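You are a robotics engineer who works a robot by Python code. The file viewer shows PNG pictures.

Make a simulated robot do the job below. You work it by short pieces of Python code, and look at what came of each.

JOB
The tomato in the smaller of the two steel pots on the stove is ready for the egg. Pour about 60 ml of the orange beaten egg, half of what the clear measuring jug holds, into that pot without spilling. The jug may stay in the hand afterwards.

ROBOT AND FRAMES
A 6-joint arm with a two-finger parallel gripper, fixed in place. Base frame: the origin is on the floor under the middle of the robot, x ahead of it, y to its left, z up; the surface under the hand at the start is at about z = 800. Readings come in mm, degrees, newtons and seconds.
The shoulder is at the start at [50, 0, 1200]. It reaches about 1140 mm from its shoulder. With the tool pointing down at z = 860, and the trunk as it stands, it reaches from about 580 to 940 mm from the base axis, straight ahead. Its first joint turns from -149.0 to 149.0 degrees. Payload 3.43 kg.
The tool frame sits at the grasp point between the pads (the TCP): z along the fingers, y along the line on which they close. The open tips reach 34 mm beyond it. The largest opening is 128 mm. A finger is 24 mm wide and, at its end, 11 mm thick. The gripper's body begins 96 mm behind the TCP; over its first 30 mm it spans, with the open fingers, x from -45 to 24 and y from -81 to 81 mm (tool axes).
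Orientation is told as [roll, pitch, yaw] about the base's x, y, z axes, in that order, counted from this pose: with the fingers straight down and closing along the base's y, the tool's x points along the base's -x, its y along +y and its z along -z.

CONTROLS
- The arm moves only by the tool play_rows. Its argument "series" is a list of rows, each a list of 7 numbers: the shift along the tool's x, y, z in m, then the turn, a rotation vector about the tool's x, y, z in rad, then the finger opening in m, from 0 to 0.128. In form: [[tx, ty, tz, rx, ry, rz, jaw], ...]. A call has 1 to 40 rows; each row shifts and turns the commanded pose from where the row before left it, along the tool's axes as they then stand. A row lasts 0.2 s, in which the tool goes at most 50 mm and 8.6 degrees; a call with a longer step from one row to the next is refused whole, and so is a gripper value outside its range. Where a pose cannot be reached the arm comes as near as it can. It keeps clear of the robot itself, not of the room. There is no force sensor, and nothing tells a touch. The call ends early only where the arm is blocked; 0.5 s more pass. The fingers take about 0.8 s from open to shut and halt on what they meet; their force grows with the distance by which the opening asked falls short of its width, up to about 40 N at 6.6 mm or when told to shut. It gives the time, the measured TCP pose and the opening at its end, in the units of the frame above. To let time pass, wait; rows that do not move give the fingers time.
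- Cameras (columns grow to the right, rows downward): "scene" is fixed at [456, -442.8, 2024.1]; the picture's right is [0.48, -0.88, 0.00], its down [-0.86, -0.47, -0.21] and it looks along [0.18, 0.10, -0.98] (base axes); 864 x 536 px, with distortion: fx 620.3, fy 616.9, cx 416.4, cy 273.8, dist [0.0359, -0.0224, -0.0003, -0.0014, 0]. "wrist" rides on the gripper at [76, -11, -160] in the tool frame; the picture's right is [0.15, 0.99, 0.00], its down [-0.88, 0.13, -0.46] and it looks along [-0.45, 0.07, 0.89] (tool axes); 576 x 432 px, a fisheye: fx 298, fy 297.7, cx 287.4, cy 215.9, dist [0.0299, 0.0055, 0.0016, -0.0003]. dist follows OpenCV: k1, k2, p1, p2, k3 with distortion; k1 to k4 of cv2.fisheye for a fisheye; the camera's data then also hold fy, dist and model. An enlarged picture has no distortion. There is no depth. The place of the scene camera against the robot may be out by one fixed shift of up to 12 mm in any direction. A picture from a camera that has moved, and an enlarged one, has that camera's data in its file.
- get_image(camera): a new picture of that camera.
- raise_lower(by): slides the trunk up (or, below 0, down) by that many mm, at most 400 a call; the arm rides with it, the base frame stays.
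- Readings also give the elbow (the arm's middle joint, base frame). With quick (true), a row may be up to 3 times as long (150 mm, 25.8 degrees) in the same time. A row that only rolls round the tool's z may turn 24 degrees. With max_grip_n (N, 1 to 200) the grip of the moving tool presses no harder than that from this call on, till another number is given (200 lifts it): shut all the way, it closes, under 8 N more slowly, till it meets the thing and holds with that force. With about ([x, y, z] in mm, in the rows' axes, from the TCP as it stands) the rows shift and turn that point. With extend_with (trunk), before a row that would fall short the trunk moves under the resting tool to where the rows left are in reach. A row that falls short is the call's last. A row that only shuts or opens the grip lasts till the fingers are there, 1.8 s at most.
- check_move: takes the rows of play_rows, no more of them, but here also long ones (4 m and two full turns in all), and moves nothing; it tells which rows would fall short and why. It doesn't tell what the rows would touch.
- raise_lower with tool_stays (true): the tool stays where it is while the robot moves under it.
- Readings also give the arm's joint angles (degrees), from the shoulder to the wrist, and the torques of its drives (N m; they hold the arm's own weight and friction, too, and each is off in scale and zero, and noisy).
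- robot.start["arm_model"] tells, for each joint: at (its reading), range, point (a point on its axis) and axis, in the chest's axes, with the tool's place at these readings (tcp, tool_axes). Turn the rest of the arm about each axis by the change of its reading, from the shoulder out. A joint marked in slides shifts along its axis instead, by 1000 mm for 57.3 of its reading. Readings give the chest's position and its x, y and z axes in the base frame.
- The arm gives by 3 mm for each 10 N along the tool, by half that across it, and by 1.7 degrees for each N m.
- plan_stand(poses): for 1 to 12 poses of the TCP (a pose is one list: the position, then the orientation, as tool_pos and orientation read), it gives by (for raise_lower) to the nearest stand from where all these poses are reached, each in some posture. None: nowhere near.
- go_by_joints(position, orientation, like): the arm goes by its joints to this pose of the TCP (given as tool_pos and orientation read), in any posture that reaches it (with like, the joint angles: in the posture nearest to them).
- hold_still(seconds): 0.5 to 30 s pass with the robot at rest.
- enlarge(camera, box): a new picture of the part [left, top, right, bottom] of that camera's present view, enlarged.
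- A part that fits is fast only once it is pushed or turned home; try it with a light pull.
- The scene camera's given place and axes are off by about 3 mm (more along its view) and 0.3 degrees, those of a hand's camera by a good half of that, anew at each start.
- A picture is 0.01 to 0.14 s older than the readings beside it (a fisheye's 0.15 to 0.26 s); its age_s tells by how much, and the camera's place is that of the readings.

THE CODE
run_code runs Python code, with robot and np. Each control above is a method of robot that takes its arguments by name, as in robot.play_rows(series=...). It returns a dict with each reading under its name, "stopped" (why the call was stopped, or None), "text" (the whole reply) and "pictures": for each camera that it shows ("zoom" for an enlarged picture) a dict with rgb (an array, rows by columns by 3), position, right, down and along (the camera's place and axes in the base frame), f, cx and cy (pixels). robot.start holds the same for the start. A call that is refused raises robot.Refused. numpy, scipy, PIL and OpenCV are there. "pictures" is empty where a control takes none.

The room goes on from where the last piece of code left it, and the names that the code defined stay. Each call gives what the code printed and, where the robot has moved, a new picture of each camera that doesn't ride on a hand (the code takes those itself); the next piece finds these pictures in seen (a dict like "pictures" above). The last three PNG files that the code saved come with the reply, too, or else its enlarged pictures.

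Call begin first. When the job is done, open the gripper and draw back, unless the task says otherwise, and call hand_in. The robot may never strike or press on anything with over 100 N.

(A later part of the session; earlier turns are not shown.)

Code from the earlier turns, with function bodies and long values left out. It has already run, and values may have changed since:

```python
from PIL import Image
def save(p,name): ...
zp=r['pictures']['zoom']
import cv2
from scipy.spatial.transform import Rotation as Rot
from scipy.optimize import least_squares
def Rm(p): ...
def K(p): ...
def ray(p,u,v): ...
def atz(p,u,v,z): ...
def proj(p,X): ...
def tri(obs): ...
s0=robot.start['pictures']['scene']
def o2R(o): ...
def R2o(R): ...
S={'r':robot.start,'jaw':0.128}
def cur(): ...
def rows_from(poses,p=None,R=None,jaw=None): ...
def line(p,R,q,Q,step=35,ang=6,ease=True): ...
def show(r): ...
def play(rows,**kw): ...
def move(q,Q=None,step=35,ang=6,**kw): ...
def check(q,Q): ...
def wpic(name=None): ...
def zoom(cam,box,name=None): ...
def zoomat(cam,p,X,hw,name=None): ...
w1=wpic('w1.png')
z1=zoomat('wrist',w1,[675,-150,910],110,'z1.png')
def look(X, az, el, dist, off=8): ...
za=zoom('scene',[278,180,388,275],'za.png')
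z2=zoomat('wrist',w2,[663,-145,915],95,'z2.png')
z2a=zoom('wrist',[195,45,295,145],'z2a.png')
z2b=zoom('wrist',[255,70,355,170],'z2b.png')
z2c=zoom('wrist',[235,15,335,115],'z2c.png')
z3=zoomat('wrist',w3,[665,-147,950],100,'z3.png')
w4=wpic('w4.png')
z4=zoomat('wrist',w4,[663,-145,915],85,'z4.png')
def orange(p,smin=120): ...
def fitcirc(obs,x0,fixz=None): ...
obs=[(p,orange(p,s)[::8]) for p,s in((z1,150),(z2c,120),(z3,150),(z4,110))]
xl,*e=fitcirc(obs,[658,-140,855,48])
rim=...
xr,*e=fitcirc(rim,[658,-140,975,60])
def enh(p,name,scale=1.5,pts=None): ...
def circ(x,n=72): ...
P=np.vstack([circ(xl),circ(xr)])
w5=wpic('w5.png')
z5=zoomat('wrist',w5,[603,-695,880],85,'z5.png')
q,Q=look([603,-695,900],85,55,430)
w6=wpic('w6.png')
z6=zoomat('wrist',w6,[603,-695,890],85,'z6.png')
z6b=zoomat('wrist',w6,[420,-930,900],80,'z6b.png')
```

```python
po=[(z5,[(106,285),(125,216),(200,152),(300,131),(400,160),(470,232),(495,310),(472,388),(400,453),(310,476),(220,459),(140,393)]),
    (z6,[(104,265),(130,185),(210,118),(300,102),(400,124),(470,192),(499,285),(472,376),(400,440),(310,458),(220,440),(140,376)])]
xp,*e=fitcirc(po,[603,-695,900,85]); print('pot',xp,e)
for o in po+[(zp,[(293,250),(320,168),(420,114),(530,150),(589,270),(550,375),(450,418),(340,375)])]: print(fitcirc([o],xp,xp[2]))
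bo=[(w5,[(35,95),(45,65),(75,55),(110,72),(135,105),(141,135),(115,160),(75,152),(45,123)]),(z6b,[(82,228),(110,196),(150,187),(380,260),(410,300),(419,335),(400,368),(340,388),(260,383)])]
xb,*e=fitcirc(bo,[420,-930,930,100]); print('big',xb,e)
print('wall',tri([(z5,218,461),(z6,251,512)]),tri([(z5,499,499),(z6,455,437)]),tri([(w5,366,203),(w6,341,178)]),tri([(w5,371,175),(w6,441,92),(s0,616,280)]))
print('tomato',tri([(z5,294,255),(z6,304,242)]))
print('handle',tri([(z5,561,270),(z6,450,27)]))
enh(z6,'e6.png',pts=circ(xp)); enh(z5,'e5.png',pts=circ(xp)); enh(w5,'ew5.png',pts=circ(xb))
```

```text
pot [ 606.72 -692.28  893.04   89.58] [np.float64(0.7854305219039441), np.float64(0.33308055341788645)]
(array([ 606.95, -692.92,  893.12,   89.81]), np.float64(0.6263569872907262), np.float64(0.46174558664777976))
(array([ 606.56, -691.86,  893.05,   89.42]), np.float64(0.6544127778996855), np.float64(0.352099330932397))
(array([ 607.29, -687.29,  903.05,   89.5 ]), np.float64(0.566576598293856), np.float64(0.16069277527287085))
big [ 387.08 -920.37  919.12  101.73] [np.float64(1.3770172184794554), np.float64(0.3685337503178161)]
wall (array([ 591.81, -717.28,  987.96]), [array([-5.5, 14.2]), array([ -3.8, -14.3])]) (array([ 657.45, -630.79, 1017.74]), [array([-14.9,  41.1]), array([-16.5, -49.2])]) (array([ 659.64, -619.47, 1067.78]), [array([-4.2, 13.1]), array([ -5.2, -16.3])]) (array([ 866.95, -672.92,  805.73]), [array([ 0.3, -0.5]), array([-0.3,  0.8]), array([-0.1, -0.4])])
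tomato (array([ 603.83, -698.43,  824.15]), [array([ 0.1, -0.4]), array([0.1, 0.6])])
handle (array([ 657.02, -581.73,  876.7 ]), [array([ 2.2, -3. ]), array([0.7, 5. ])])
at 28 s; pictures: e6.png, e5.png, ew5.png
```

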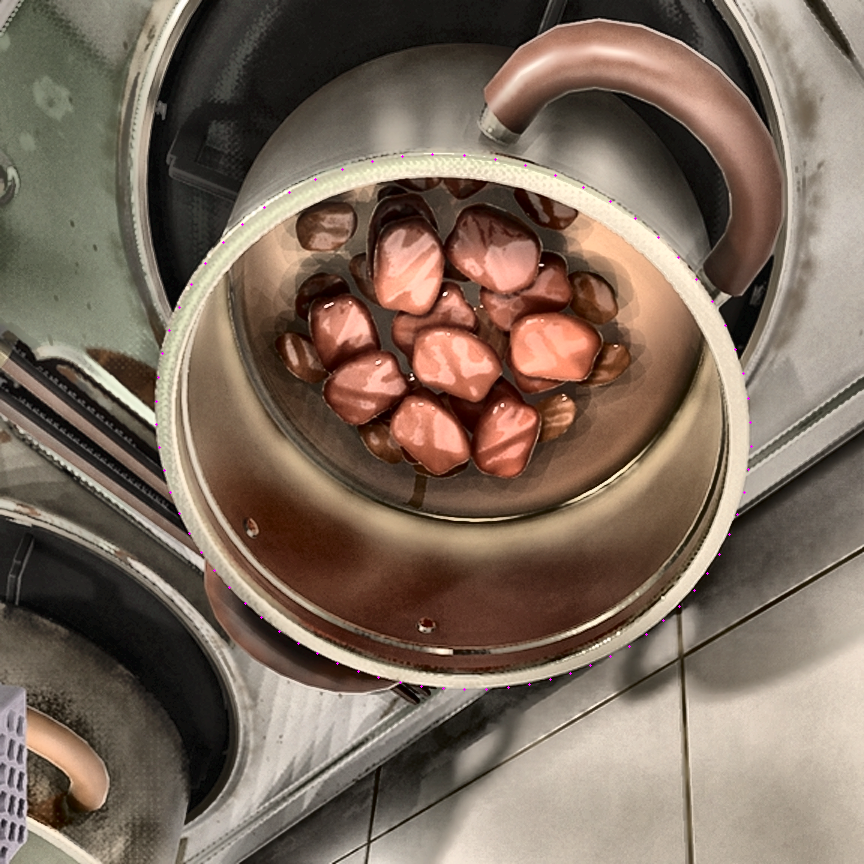

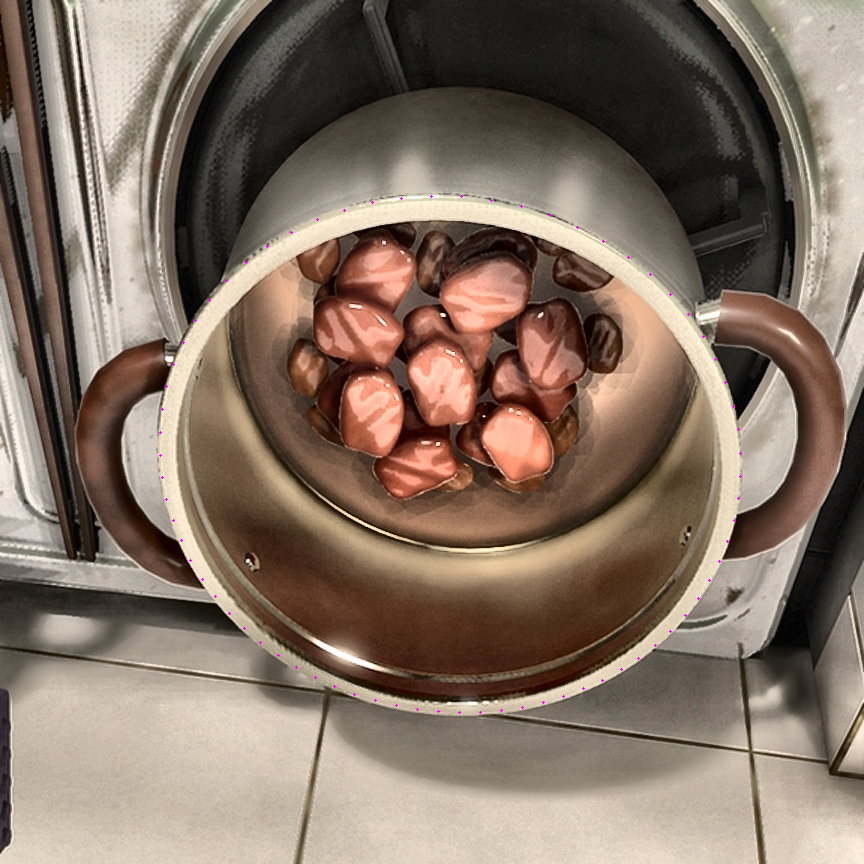

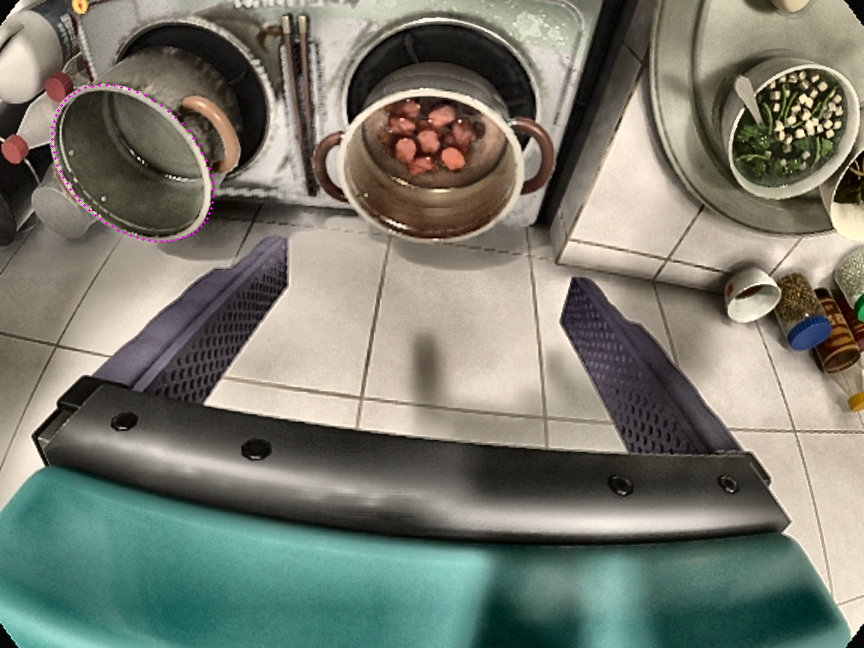

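```python
print('wall',tri([(z5,218,461),(z6,455,437)]),tri([(w5,366,278),(w6,470,212)]),tri([(w5,241,266),(w6,345,262)]))
# jug frame: x to spout, z up
def jugframe(c,az): 
    a=np.radians(az); return np.array(c,float),np.array([[np.cos(a),-np.sin(a),0],[np.sin(a),np.cos(a),0],[0,0,1]])
Jo,JR=jugframe([657.5,-144.3,0],135.6)
def onplane(p,u,v,y,Jo=None,JR=None):
    Jo=globals()['Jo'] if Jo is None else Jo; JR=globals()['JR'] if JR is None else JR
    o=JR.T@(np.array(p['position'])-Jo); d=JR.T@ray(p,u,v); return o+d*(y-o[1])/d[1]
print('cam z2 in jug',JR.T@(z2['position']-Jo))
for n,uv,y in [('tip',(135,114),0),('tip',(135,114),8),('outer low',(112,135),9),('outer top',(30,385),9),('inner low',(157,170),-9),('inner up',(92,372),-9),('top root far',(214,508),-9),('top mid far',(100,495),-9),('under root near',(222,432),9),('under near',(110,420),9)]:
    print(n,y,onplane(z2a,*uv,y))
for n,uv,z in [('a',(130,393),925),('b',(167,427),925),('root a',(189,361),935),('root b',(222,390),935),('tip',(178,320),845),('spout',(461,174),945),('tip l',(167,324),850),('tip r',(199,350),850)]:
    print(n,JR.T@(atz(z3,*uv,z)-Jo))
for n,uv,z in [('a',(132,268),925),('b',(165,308),925),('root a',(190,199),935),('root b',(224,243),935)]:
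    print(n,JR.T@(atz(z1,*uv,z)-Jo))
print('spout profile'); 
for uv in [(401,200),(402,250),(405,300),(412,335),(425,375),(442,415),(455,455)]: print(onplane(z2b,*uv,0))
enh(z2a,'e2a.png');enh(z2b,'e2b.png')
```

```text
wall (array([ 709.2 , -851.44,  786.85]), [array([ 0.5, -1.3]), array([0.2, 1.6])]) (array([ 843.4 , -697.64, 1045.89]), [array([ 0.3, -0.9]), array([0.2, 1.3])]) (array([ 719.03, -863.39, 1034.23]), [array([ 0.3, -1. ]), array([0.1, 1.1])])
cam z2 in jug [  -6.68  266.52 1147.4 ]
tip 0 [-97.69   0.   825.87]
tip 8 [-94.96   8.   835.53]
outer low 9 [-98.53   9.   845.51]
outer top 9 [-99.86   9.   927.31]
inner low -9 [-91.22  -9.   833.72]
inner up -9 [-93.14  -9.   904.54]
top root far -9 [-57.3   -9.   938.22]
top mid far -9 [-83.68  -9.   940.25]
under root near 9 [-56.01   9.   930.64]
under near 9 [-80.8    9.   932.99]
a [-100.15    7.63  925.  ]
b [-98.88 -15.65 925.  ]
root a [-62.15   4.84 935.  ]
root b [-59.83 -14.23 935.  ]
tip [-91.     6.55 845.  ]
spout [ 72.77   0.43 945.  ]
tip l [-95.3    9.34 850.  ]
tip r [-91.54 -12.07 850.  ]
a [-95.9    8.77 925.  ]
b [-94.73 -13.34 925.  ]
root a [-55.94  11.06 935.  ]
root b [-54.5  -10.84 935.  ]
spout profile
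[ 58.6    0.   868.72]
[ 59.5   0.  884. ]
[ 60.84   0.   898.68]
[ 62.9    0.   908.42]
[ 66.36   0.   919.05]
[ 70.66   0.   929.25]
[ 73.97   0.   939.43]
at 28 s; pictures: e2a.png, e2b.png
```

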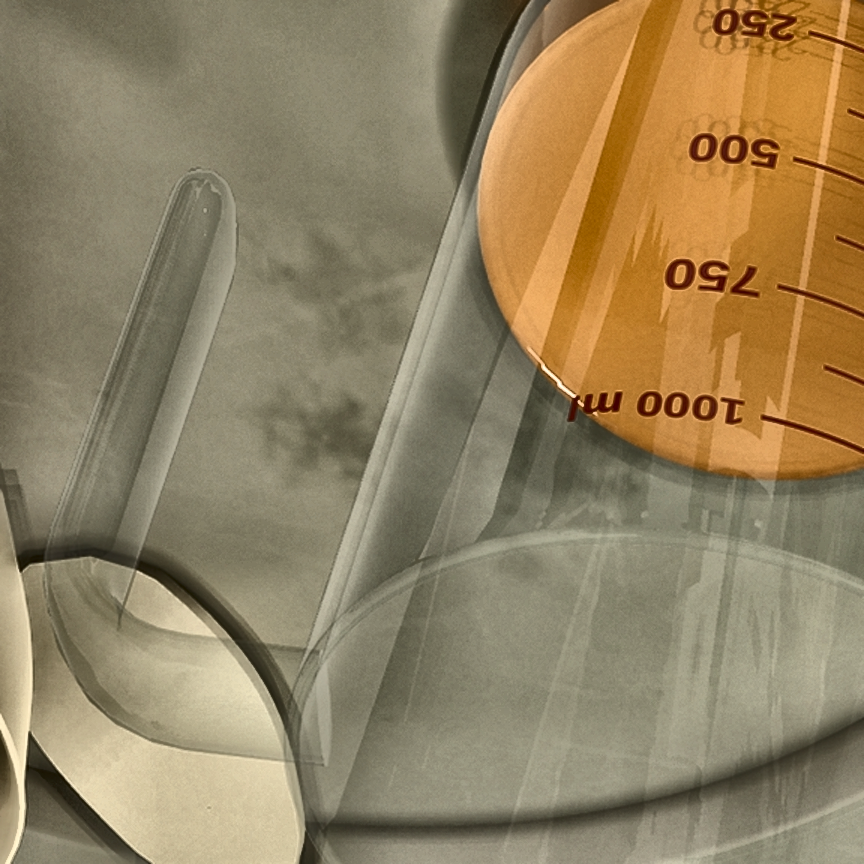

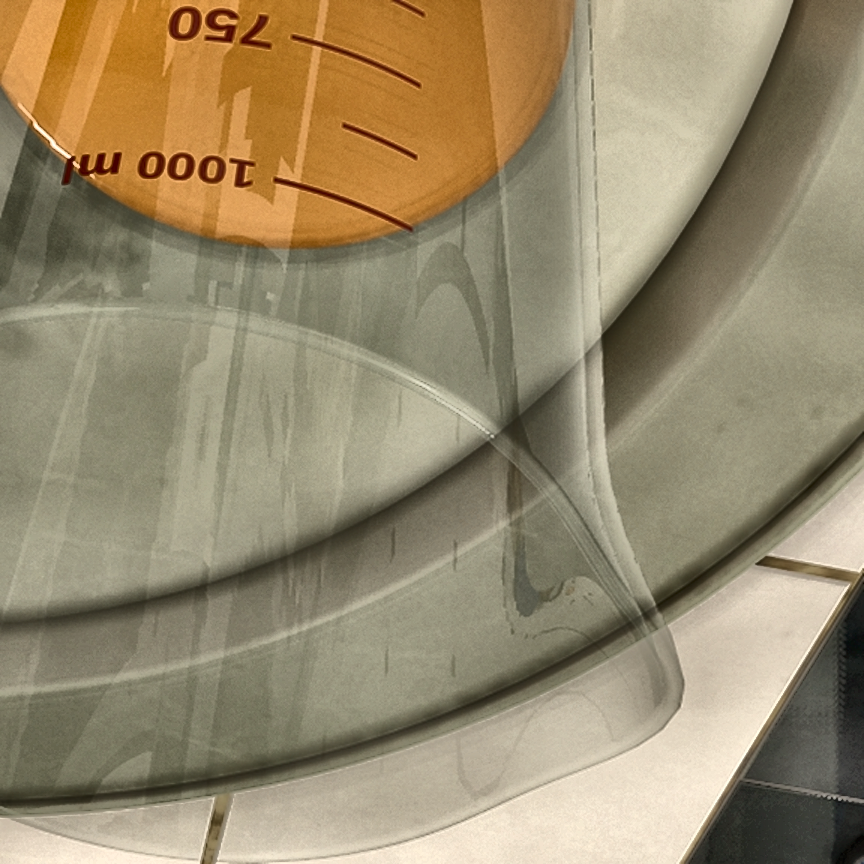

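```python
print('dark bowl',fitcirc([(w1,[(157,165),(175,135),(215,123),(255,140),(279,185),(265,222),(228,240)]),(w4,[(343,172),(360,152),(395,148),(430,160),(444,178),(420,195)])],[850,-205,880,80]))
print('green bowl',fitcirc([(w1,[(90,95),(105,50),(145,33),(185,60),(195,95),(175,135),(135,150),(100,130)]),(z4,[(215,480),(250,438),(340,422),(420,440),(475,500),(400,549),(300,540)])],[800,-345,880,80]))
Jo,JR=jugframe([657.5,-144.3,0],137)
AL=20
G=Jo+JR@[-95.5,0,905]; GQ=o2R([0,AL,137-180]); print(G)
lipJ=np.array([73,0,943.]); lip=Jo+JR@lipJ
lipT=GQ.T@(lip-G); RTJ=GQ.T@JR  # jug axes in the tool frame
def pose_lip(L,az,th):
    RJ=Rot.from_euler('z',az,degrees=True).as_matrix()@Rot.from_euler('y',th,degrees=True).as_matrix()
    Q=RJ@RTJ.T; return np.array(L,float)-Q@lipT,Q
def kin(q,Q,sh=1235):
    wv=q-246*Q[:,2]-[50,0,sh]; return round(np.linalg.norm(wv)),round(np.degrees(np.arccos(wv@Q[:,2]/np.linalg.norm(wv)))),q-246*Q[:,2]
for dz in(0,60,120,160): print(dz,kin(G+[0,0,dz],GQ))
for az in (50,60,70):
    for th in (30,45,60,70,80):
        s=np.array([np.cos(np.radians(az)),np.sin(np.radians(az)),0])
        q,Q=pose_lip(np.array([606.7,-692.3,935])-15*s,az,th); print(az,th,q,kin(q,Q))
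print(robot.plan_stand(poses=[[*map(float,G+[0,0,dz]),0,AL,-43] for dz in (0,60,120)])['text'])
```

```text
dark bowl (array([ 888.72, -225.28,  883.69,   89.52]), np.float64(3.4841920412334337), np.float64(1.548020818368073))
green bowl (array([ 769.98, -348.41,  869.77,   82.88]), np.float64(1.9782335375783622), np.float64(1.3606486434285898))
[ 727.34 -209.43  905.  ]
0 (792, 101, array([ 788.88, -266.81, 1136.16]))
60 (787, 106, array([ 788.88, -266.81, 1196.16]))
120 (786, 110, array([ 788.88, -266.81, 1256.16]))
160 (788, 113, array([ 788.88, -266.81, 1296.16]))
50 30 [ 491.05 -830.13  986.34] (925, 86, array([ 518.5 , -797.41, 1228.6 ]))
50 45 [ 503.2  -815.65 1027.28] (901, 85, array([ 570.03, -736.01, 1250.23]))
50 60 [ 521.75 -793.54 1061.93] (884, 85, array([ 623.39, -672.41, 1250.37]))
50 70 [ 537.06 -775.29 1080.34] (876, 86, array([ 658.19, -630.93, 1238.47]))
50 80 [ 554.2  -754.87 1094.34] (873, 87, array([ 691.14, -591.67, 1217.34]))
60 30 [ 516.74 -848.12  986.34] (947, 85, array([ 538.1 , -811.13, 1228.6 ]))
60 45 [ 526.19 -831.75 1027.28] (911, 81, array([ 578.17, -741.71, 1250.23]))
60 60 [ 540.62 -806.75 1061.93] (879, 78, array([ 619.68, -669.81, 1250.37]))
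60 70 [ 552.53 -786.12 1080.34] (863, 78, array([ 646.75, -622.92, 1238.47]))
60 80 [ 565.86 -763.04 1094.34] (850, 78, array([ 672.38, -578.54, 1217.34]))
70 30 [ 545.16 -861.37  986.34] (967, 83, array([ 559.77, -821.23, 1228.6 ]))
70 45 [ 551.63 -843.61 1027.28] (919, 77, array([ 587.19, -745.91, 1250.23]))
70 60 [ 561.5  -816.49 1061.93] (875, 72, array([ 615.58, -667.9 , 1250.37]))
70 70 [ 569.65 -794.11 1080.34] (850, 70, array([ 634.1 , -617.02, 1238.47]))
70 80 [ 578.76 -769.06 1094.34] (828, 69, array([ 651.63, -568.86, 1217.34]))
by: None
at 28 s; pictures: scene
```

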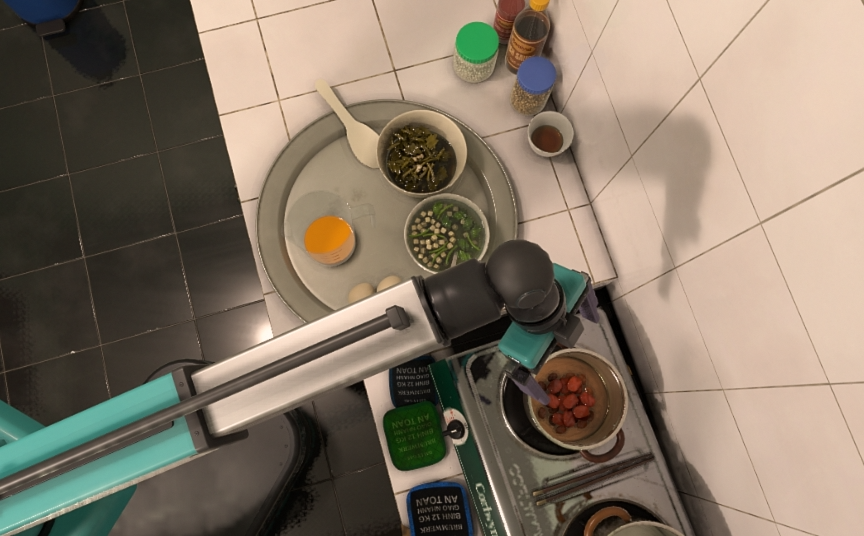

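```python
for al in (10,14,17,20):
    print(al,[ (dz,robot.plan_stand(poses=[[*map(float,G+[0,0,dz]),0,al,-43]])['text']) for dz in (0,20,40,70)])
print([ (dz,robot.plan_stand(poses=[[*map(float,G+[0,0,dz]),0,0,-43]])['text']) for dz in (70,120,160,200)])
```

```text
10 [(0, 'by: 0.0'), (20, 'by: 0.0'), (40, 'by: 0.0'), (70, 'by: 0.0')]
14 [(0, 'by: 0.0'), (20, 'by: 0.0'), (40, 'by: 0.0'), (70, 'by: None')]
17 [(0, 'by: 0.0'), (20, 'by: None'), (40, 'by: None'), (70, 'by: None')]
20 [(0, 'by: None'), (20, 'by: None'), (40, 'by: None'), (70, 'by: None')]
[(70, 'by: 0.0'), (120, 'by: 0.0'), (160, 'by: 0.0'), (200, 'by: 0.0')]
at 28 s; pictures: scene
```

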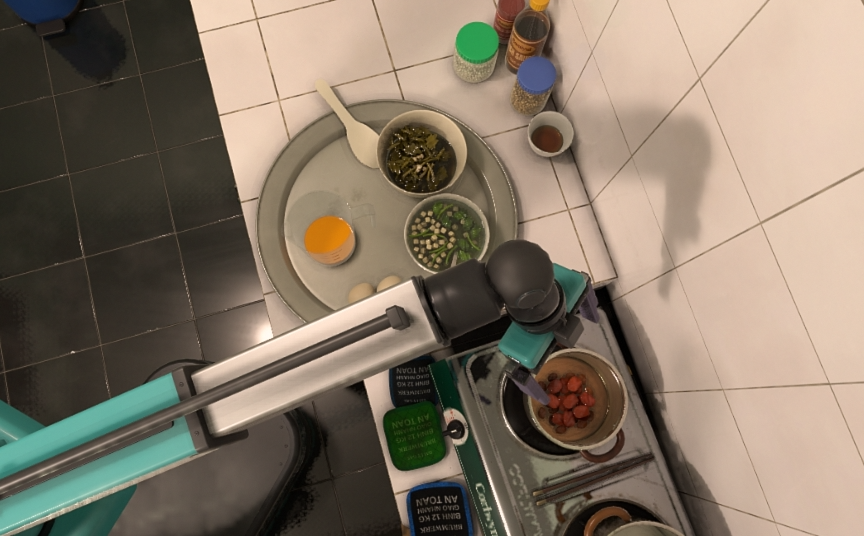

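```python
wp,wR=np.array(S['r']['tool_pos']),o2R(S['r']['orientation'])
camT=wR.T@(w6['position']-wp); axT=Rm(w6)@wR; print(camT,axT)
def fakecam(q,Q):
    A=axT@Q.T; return dict(w6,position=q+Q@camT,right=A[0],down=A[1],along=A[2])
for al,gz in((14,905),(14,898),(10,900)):
    g=Jo+JR@[-95.5,0,gz]; c=fakecam(g,o2R([0,al,-43]))
    uv=proj(c,circ([657.5,-144.3,819,50])); print(al,gz,uv.min(0),uv.max(0), proj(c,[Jo+JR@[x,0,803.5] for x in(12,27,49)]).round().tolist())
# cavity model
Z0=803.5
def rin(h): return 49.1+0.0625*h
gx,gy,gh=np.meshgrid(np.arange(-60,76,1.)+.5,np.arange(-60,60,1.)+.5,np.arange(0,142,1.)+.5,indexing='ij')
ins=np.hypot(gx,gy)<rin(gh); VX,VH=gx[ins],gh[ins]
print('vol at 15.5, 117.8',(VH<15.5).sum()/1e3,(VH<117.8).sum()/1e3)
prof=np.array([(rin(h),h) for h in range(0,100,5)]+[(57,105),(60,115),(64,125),(68,135),(71,142)])
for th in range(60,84,2):
    t=np.radians(th); hh=VH*np.cos(t)-VX*np.sin(t); ph=prof[:,1]*np.cos(t)-prof[:,0]*np.sin(t)
    print(th,'dam',(hh<ph.max()).sum()/1e3,'lip',(hh<ph[-1]).sum()/1e3,'plain',(hh<142*np.cos(t)-58*np.sin(t)).sum()/1e3)
```

```text
[  75.95  -11.17 -157.91] [[ 0.14  0.99  0.  ]
 [-0.88  0.13 -0.46]
 [-0.45  0.07  0.89]]
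14 905 [241.15  26.79] [356.83 137.73] [[300.0, 72.0], [303.0, 56.0], [306.0, 35.0]]
14 898 [240.18  23.75] [358.95 137.49] [[301.0, 70.0], [303.0, 54.0], [307.0, 32.0]]
10 900 [240.52  14.39] [361.44 130.88] [[302.0, 61.0], [305.0, 45.0], [308.0, 22.0]]
vol at 15.5, 117.8 115.844 1034.724
60 dam 252.274 lip 252.274 plain 397.294
62 dam 212.148 lip 212.148 plain 353.09
64 dam 174.838 lip 174.838 plain 310.698
66 dam 140.274 lip 140.274 plain 269.906
68 dam 110.068 lip 108.8 plain 231.202
70 dam 88.542 lip 80.536 plain 194.468
72 dam 69.662 lip 56.108 plain 160.41
74 dam 53.08 lip 35.388 plain 128.486
76 dam 39.748 lip 18.892 plain 99.36
78 dam 27.428 lip 6.902 plain 72.014
80 dam 17.806 lip 0.816 plain 48.012
82 dam 10.146 lip 0.0 plain 27.582
at 28 s; pictures: none, as the robot has not moved
```

```python
S['r']=robot.raise_lower(by=34); show(S['r'])
S['jaw']=0.056
q=G+[0,0,190]; Q=o2R([0,0,-43]); check(q,Q)
move(q,Q)
q=G+[0,0,95]; Q=o2R([0,7,-43]); check(q,Q)
move(q,Q,step=20); S['r']=robot.hold_still(seconds=0.7); print(S['r']['text'])
w7=wpic('w7.png'); z7=zoomat('wrist',w7,Jo+JR@[-85,0,925],70,'z7.png')
hp=[Jo+JR@[-x,y,z] for y in(-10.5,10.5) for x,z in [(60,938),(70,939),(80,939),(90,936),(97,929),(99.5,920),(99,880),(99,840)]]
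enh(z7,'e7.png',pts=np.vstack([hp,circ([657.5,-144.3,946,60.3]),circ(xl)]))
```

```text
t 28.9 pos [623.4, -590.7, 1178.2] ori [0.2, -27.2, -95.0] gap 127.9 J [39.4, 102.4, 0.0, 14.4, -22.1, -86.4, 53.9] stopped None
every row is in reach
t 33.1 pos [727.8, -208.9, 1094.0] ori [-0.2, 0.0, -43.4] gap 56.5 J [17.1, 98.7, 0.0, 11.4, -0.2, -98.8, 26.2] stopped None
every row is in reach
t 34.9 pos [727.7, -210.2, 1002.1] ori [0.0, 7.1, -43.0] gap 56.5 J [18.2, 91.1, 0.0, 12.4, 3.0, -97.6, 25.0] stopped None
clock: 35.6
tool_pos: [727.9, -210.1, 1002.5]
orientation: [0.0, 7.0, -43.0]
finger_gap: 56.5
joint angles: [18.2, 91.1, 0.0, 12.4, 3.0, -97.5, 25.0]
joint torques: [1.24, 27.11, 0.06, -0.79, 0.23, -0.15, -0.28]
elbow: [655.7, -198.7, 1246.6]
trunk travel left (down, up): [-709.0, 1.0]
chest position: [0.3, 0.2, 1231.3]
chest axes: [[1.0, 0.0, 0.0001], [0.0, 1.0, 0.0], [-0.0001, 0.0, 1.0]]
at 36 s; pictures: scene, w7.png, z7.png, e7.png
```

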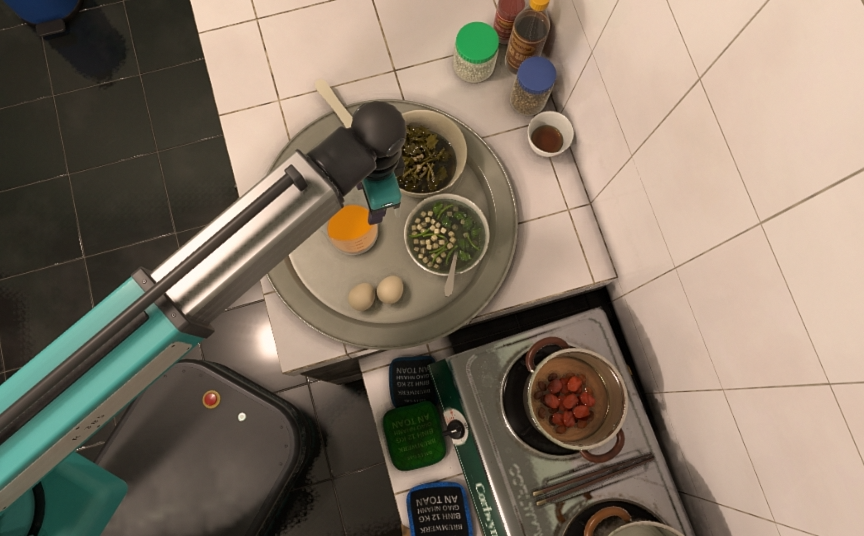

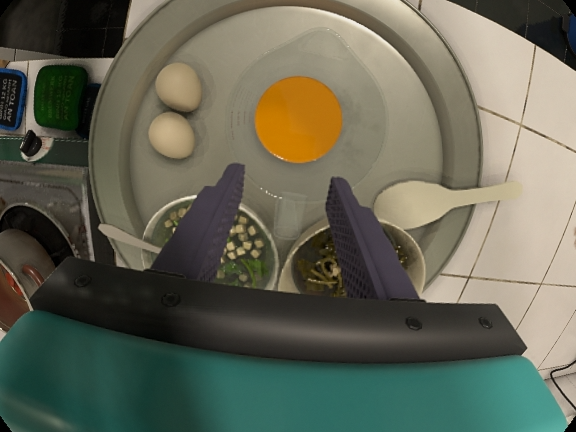

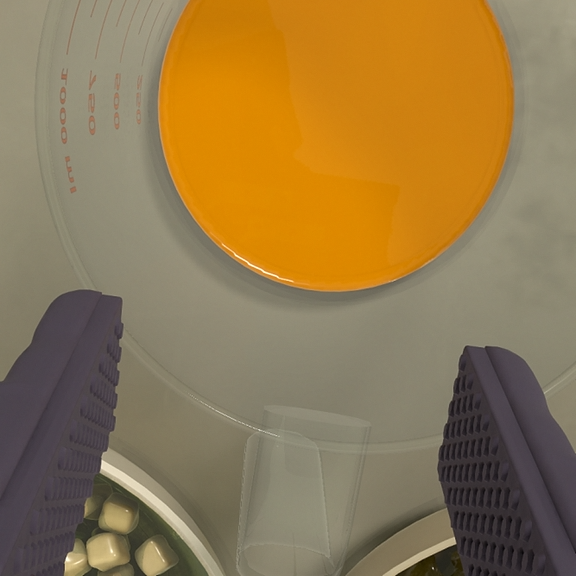

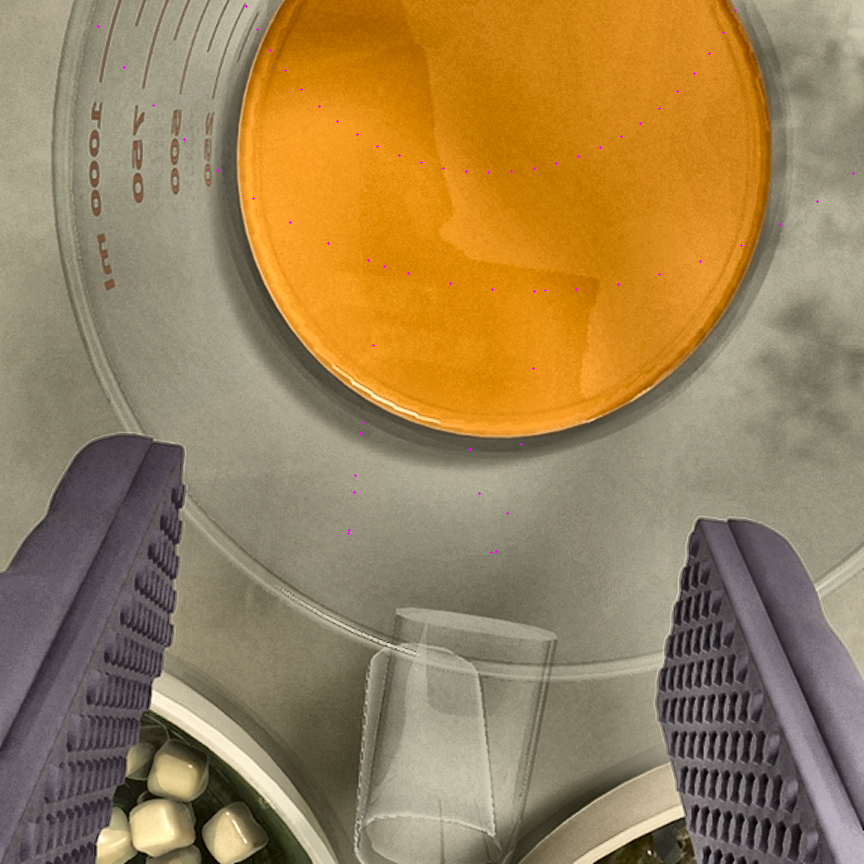

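```python
c7=fitcirc([(w7,orange(w7,150)[::3])],xl,xl[2]); print('now',c7)
S['r']=robot.hold_still(seconds=3)
w8=wpic(); print('3 s later',fitcirc([(w8,orange(w8,150)[::3])],xl,xl[2]))
z8=zoom('wrist',[190,15,420,250],'z8.png'); print(fitcirc([(z8,orange(z8,150)[::5])],xl,xl[2]))
z8h=zoom('wrist',[225,160,355,290]); enh(z8h,'e8h.png')
zs=zoom('scene',[250,140,500,330],'zs.png')
```

```text
now (array([ 699.5 , -170.41,  818.95,   50.21]), np.float64(0.5301706189373414), np.float64(0.3031381969092273))
3 s later (array([ 699.38, -170.33,  818.97,   50.22]), np.float64(0.4840414839213754), np.float64(0.2848775287267351))
(array([ 700.21, -170.06,  819.67,   50.55]), np.float64(0.15662604879423234), np.float64(0.12222563942615139))
at 39 s; pictures: scene, z8.png, e8h.png, zs.png
```

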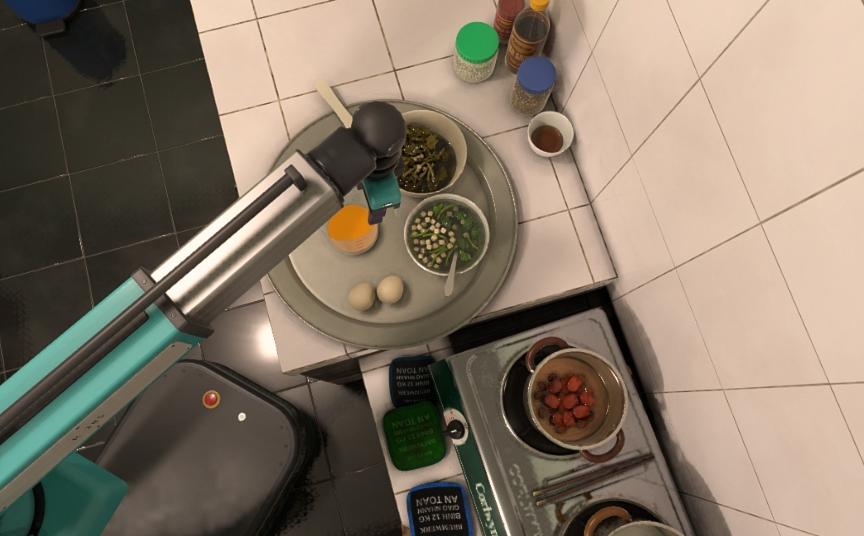

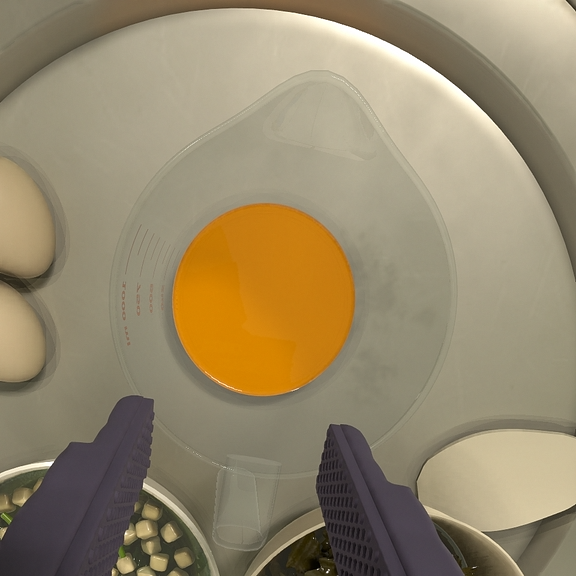

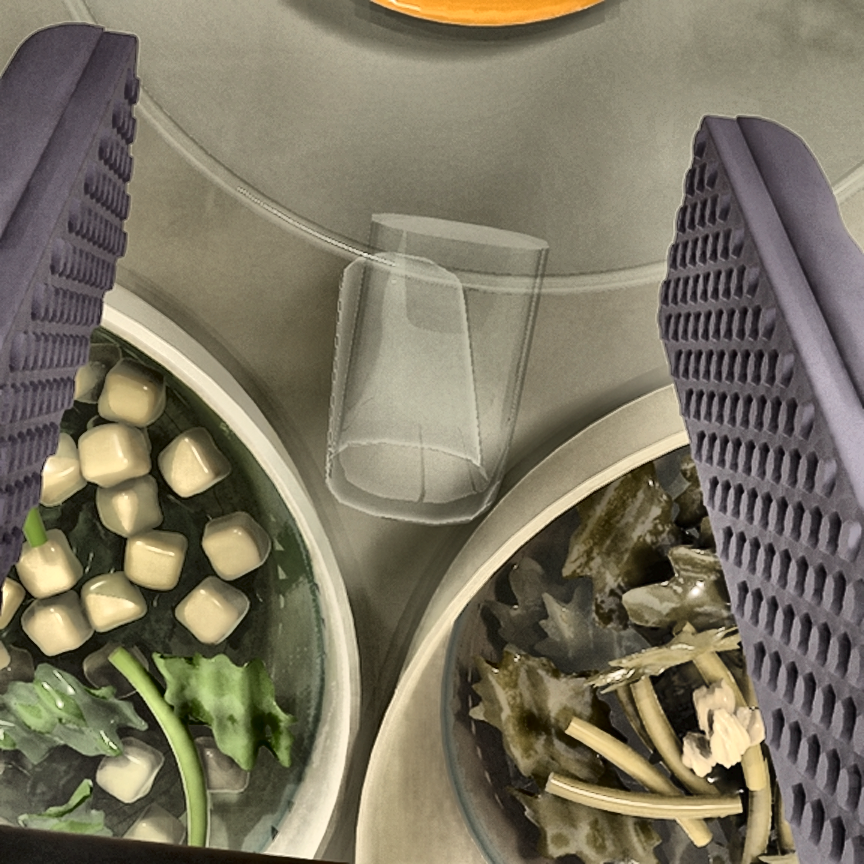

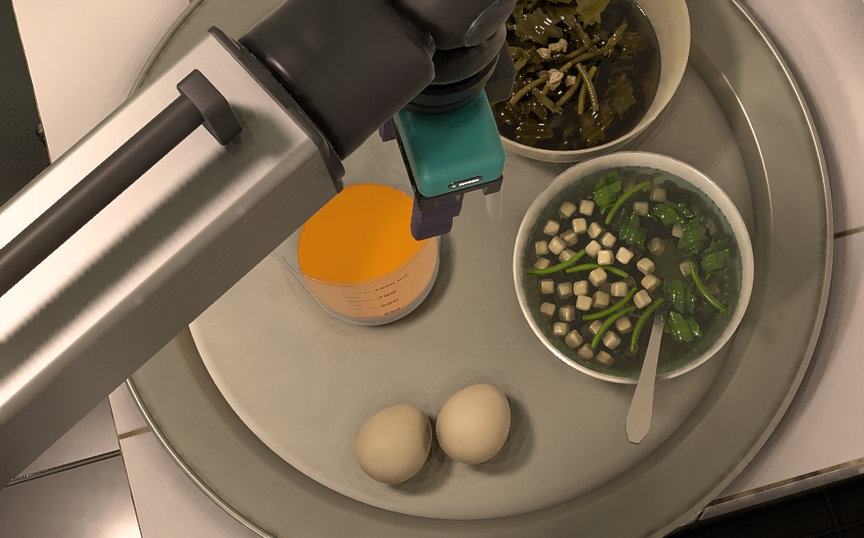

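```python
f=lambda L:[(u/1.5,v/1.5) for u,v in L]
dk=[(z8h,f([(690,378),(600,418),(500,500),(420,625),(370,740),(355,840)])),
    (w8,[(278,285),(290,250),(322,220),(400,226),(424,262),(424,290)]),
    (z1,[(0,452),(60,427),(110,422),(170,433),(220,470),(250,520),(261,570)]),
    (z4,[(576,362),(530,385),(490,430),(476,478),(490,515),(540,540)]),
    (z3,[(55,510),(75,487),(130,480),(200,497),(250,530),(273,570)])]
xd,*e=fitcirc(dk,[875,-225,880,85]); print('dark',xd,e)
for o in dk: print('  ',fitcirc([o],xd,xd[2]))
gb=[(z8h,f([(105,283),(200,350),(290,460),(345,580),(361,700),(345,800)])),
    (z4,[(215,480),(250,438),(340,422),(420,440),(475,500),(400,549),(300,540)]),
    (z1,[(0,207),(40,265),(64,330),(66,380),(45,435),(0,467)])]
xg,*e=fitcirc(gb,[770,-348,870,83]); print('green',xg,e)
rim8=[(z8,[(108,285),(120,222),(150,178),(440,228),(458,290),(450,355),(405,425),(270,478),(200,462),(120,355)])]
xr8,*e=fitcirc(rim8,[699,-170,946,60],946); print('rim',xr8,e)
sp=atz(z8,322,70,944); print('spout',sp,np.degrees(np.arctan2(*(sp-xr8[:3])[1::-1])))
Jo,JR=jugframe([699.5,-170.3,0],137)
for n,uv,z in [('root a',(372,214),935),('root b',(549,243),935),('out a',(326,485),925),('out b',(500,500),925),('outer',(420,522),922),('tip a',(343,270),840),('tip b',(465,285),840)]:
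    print(n,JR.T@(atz(z8h,uv[0]/1.5,uv[1]/1.5,z)-Jo))
print('spout',JR.T@(sp-Jo),'rim c',JR.T@(xr8[:3]-Jo))
print('dark',JR.T@(xd[:3]-Jo),'green',JR.T@(xg[:3]-Jo))
p,R=cur()
for n,uv in (('L',(136,35)),('R',(703,117))):
    d=R.T@ray(z8h,uv[0]/1.5,uv[1]/1.5);o=R.T@(z8h['position']-p); print(n,o+d*(34-o[2])/d[2])
enh(z1,'e1.png',pts=np.vstack([circ(xd),circ(xg)])); enh(w8,'e8.png',pts=np.vstack([circ(xd),circ(xg),circ(xr8)]));enh(z4,'e4.png',pts=np.vstack([circ(xd),circ(xg)]))
```

```text
dark [ 889.16 -223.04  881.56   89.62] [np.float64(5.927870554788944), np.float64(2.4183114827567636)]
   (array([ 892.73, -214.48,  881.56,   97.65]), np.float64(0.7396277305193686), np.float64(0.7742378689084077))
   (array([ 888.16, -222.88,  880.59,   90.26]), np.float64(2.395738184224131), np.float64(1.1085667778300703))
   (array([ 895.66, -230.83,  881.56,   97.18]), np.float64(1.5186555129851922), np.float64(1.1814222299573487))
   (array([ 916.57, -195.21,  881.41,  122.17]), np.float64(1.8502194301024106), np.float64(0.7953956662013439))
   (array([ 879.4 , -217.05,  881.56,   77.41]), np.float64(1.6524910694550323), np.float64(0.9355731718115621))
green [ 769.73 -345.96  870.6    81.72] [np.float64(1.3447249999967954), np.float64(0.7447197939738857)]
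rim [ 699.64 -169.9   946.22   62.5 ] [np.float64(1.0467870056198953), np.float64(0.6744677699964292)]
spout [ 644.86 -119.    944.  ] 137.1020425525861
root a [-57.21  12.13 935.  ]
root b [-57.86 -10.71 935.  ]
out a [-99.41  12.75 925.  ]
out b [-98.37 -11.56 925.  ]
outer [-104.58   -1.26  922.  ]
tip a [-94.49  12.36 840.  ]
tip b [-94.25  -9.79 840.  ]
spout [ 74.95  -0.26 944.  ] rim c [  0.17  -0.39 946.22]
dark [-174.68  -90.77  881.56] green [-171.17   80.57  870.6 ]
L [ 12.   -30.54  34.  ]
R [11.77 29.55 34.  ]
at 39 s; pictures: e1.png, e8.png, e4.png
```

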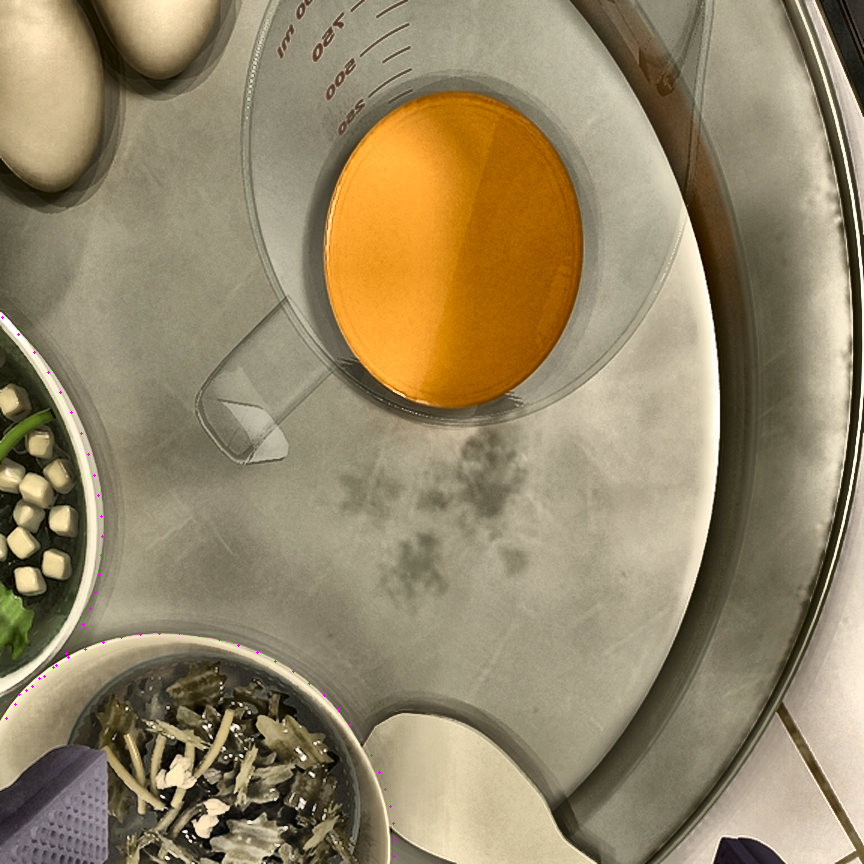

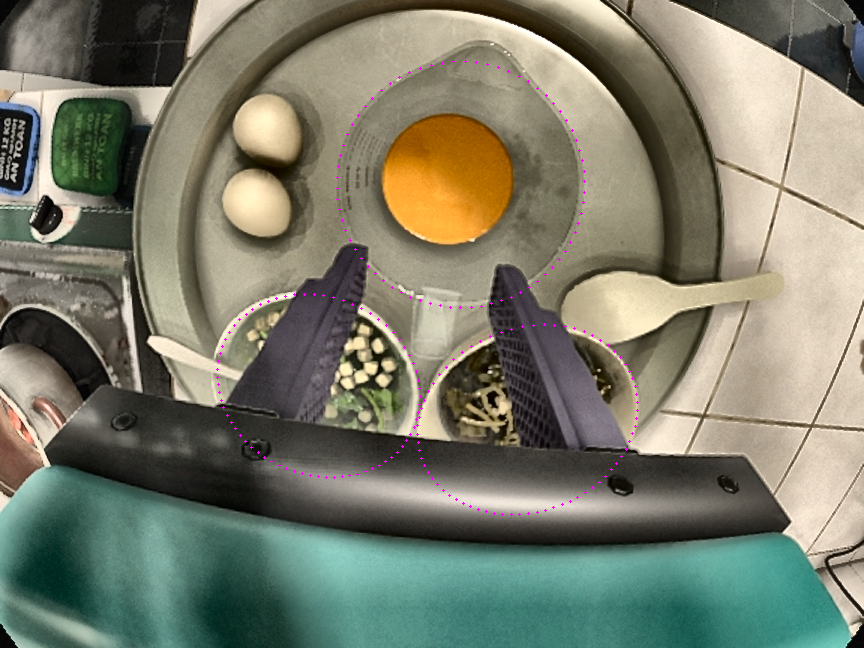

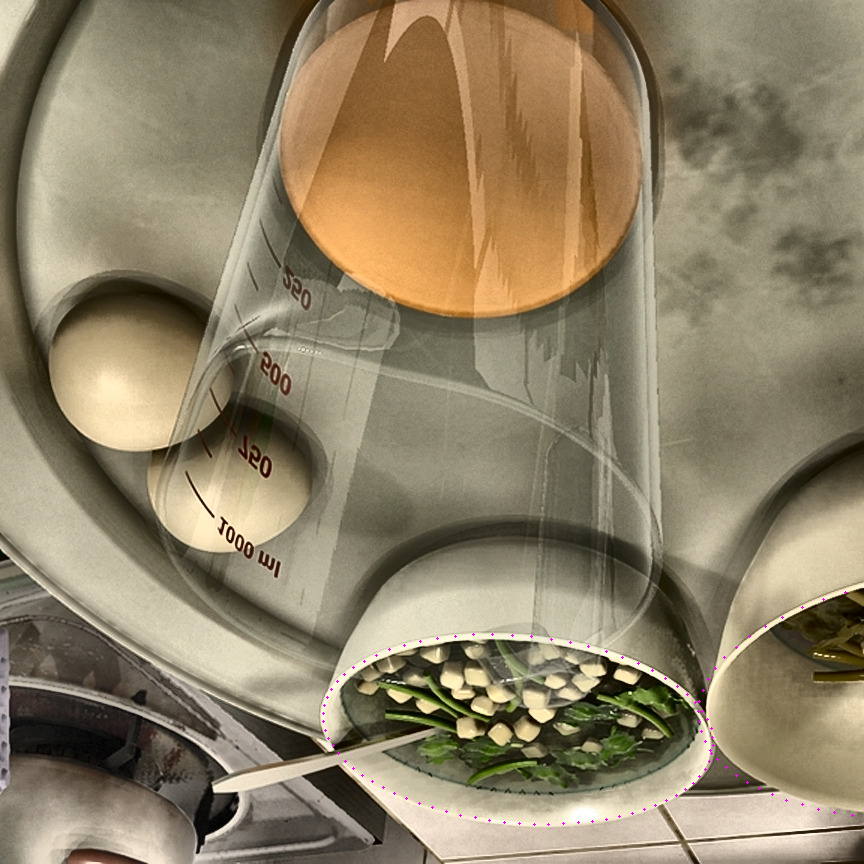

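```python
AL=13
G=Jo+JR@[-95.5,0.5,920]; GQ=o2R([0,AL,-43]); print(G)
S['jaw']=0.044
q=G+[0,0,72]; Q=o2R([0,8,-43]); check(q,Q)
move(q,Q,step=15); S['r']=robot.hold_still(seconds=0.7); show(S['r'])
w9=wpic('w9.png'); z9=zoomat('wrist',w9,Jo+JR@[-85,0,925],60)
print(fitcirc([(w9,orange(w9,150)[::3])],[699,-170,819,50],819))
hp=[Jo+JR@[-x,y,z] for y in(-10.7,11.7) for x,z in [(58,935),(70,936),(80,936),(90,934),(97,928),(99.5,920),(99,880),(99,840)]]
enh(z9,'e9.png',pts=np.vstack([hp,circ([699.5,-170.3,946,62.3])]))
check(G,GQ)
```

```text
[ 769.  -235.8  920. ]
every row is in reach
t 40.1 pos [769.9, -234.1, 989.9] ori [0.3, 8.1, -42.7] gap 44.5 J [19.2, 90.2, 0.0, 15.4, 3.6, -97.5, 23.7] stopped None
t 40.8 pos [769.7, -234.0, 989.8] ori [0.3, 8.1, -42.7] gap 44.5 J [19.2, 90.2, 0.0, 15.4, 3.5, -97.5, 23.7] stopped None
(array([ 696.63, -169.21,  819.  ,   50.08]), np.float64(0.4288233503889747), np.float64(0.251606167719693))
every row is in reach
at 41 s; pictures: scene, w9.png, e9.png
```

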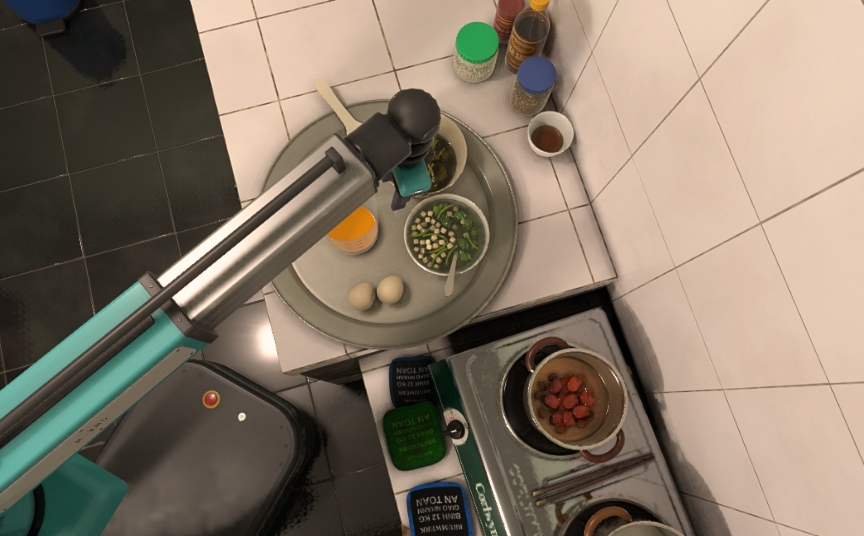

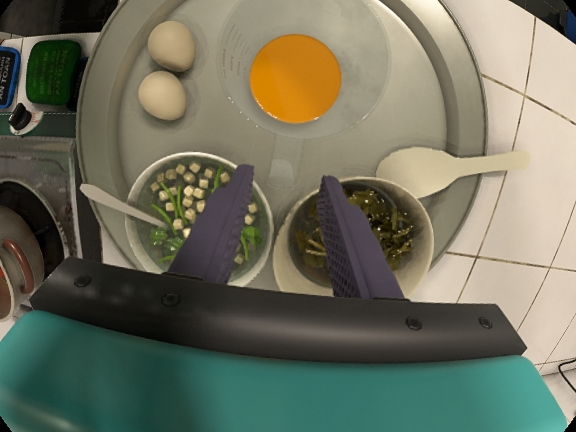

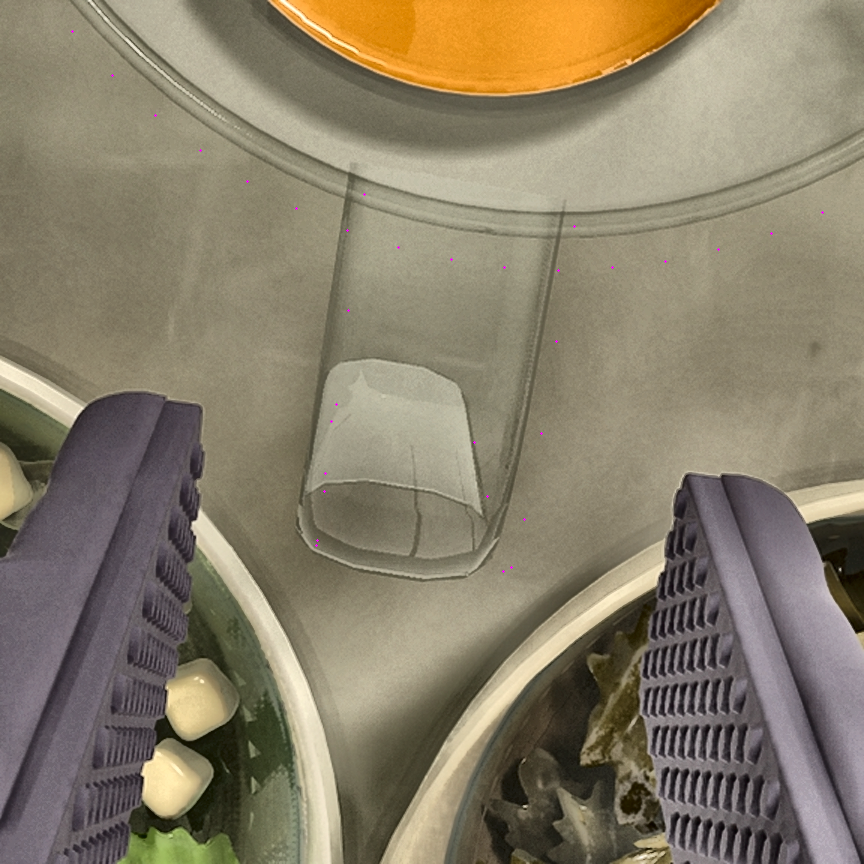

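```python
Jo,JR=jugframe([696.7,-169.2,0],137)
for n,uv,z in [('root a',(351,168),935),('root b',(565,203),935),('out a',(297,520),925),('out b',(500,535),925),('outer',(410,578),922),('tip a',(328,375),840),('tip b',(463,390),840)]:
    print(n,JR.T@(atz(z9,uv[0]/1.5,uv[1]/1.5,z)-Jo))
G=Jo+JR@[-96,1.0,920]; print(G)
move(G+[0,0,25],o2R([0,11.5,-43]),step=12); S['r']=robot.hold_still(seconds=0.6)
w10=wpic('w10.png'); c=fitcirc([(w10,orange(w10,150)[::3])],[699,-170,819,50],819); print(c)
z10=zoom('wrist',[225,130,355,260]); enh(z10,'e10.png')
```

```text
root a [-58.44  12.19 935.  ]
root b [-58.65 -10.5  935.  ]
out a [-98.56  13.1  925.  ]
out b [-96.99 -10.31 925.  ]
outer [-104.26   -0.91  922.  ]
tip a [-94.8   11.85 840.  ]
tip b [-94.09  -9.01 840.  ]
[ 766.23 -235.4   920.  ]
t 42.3 pos [766.2, -235.2, 945.7] ori [0.2, 11.4, -43.1] gap 44.5 J [19.7, 86.8, 0.0, 16.0, 4.6, -97.3, 23.5] stopped None
(array([ 697.34, -169.25,  820.03,   50.28]), np.float64(0.45959133422341747), np.float64(0.24868761049411603))
at 43 s; pictures: scene, w10.png, e10.png
```

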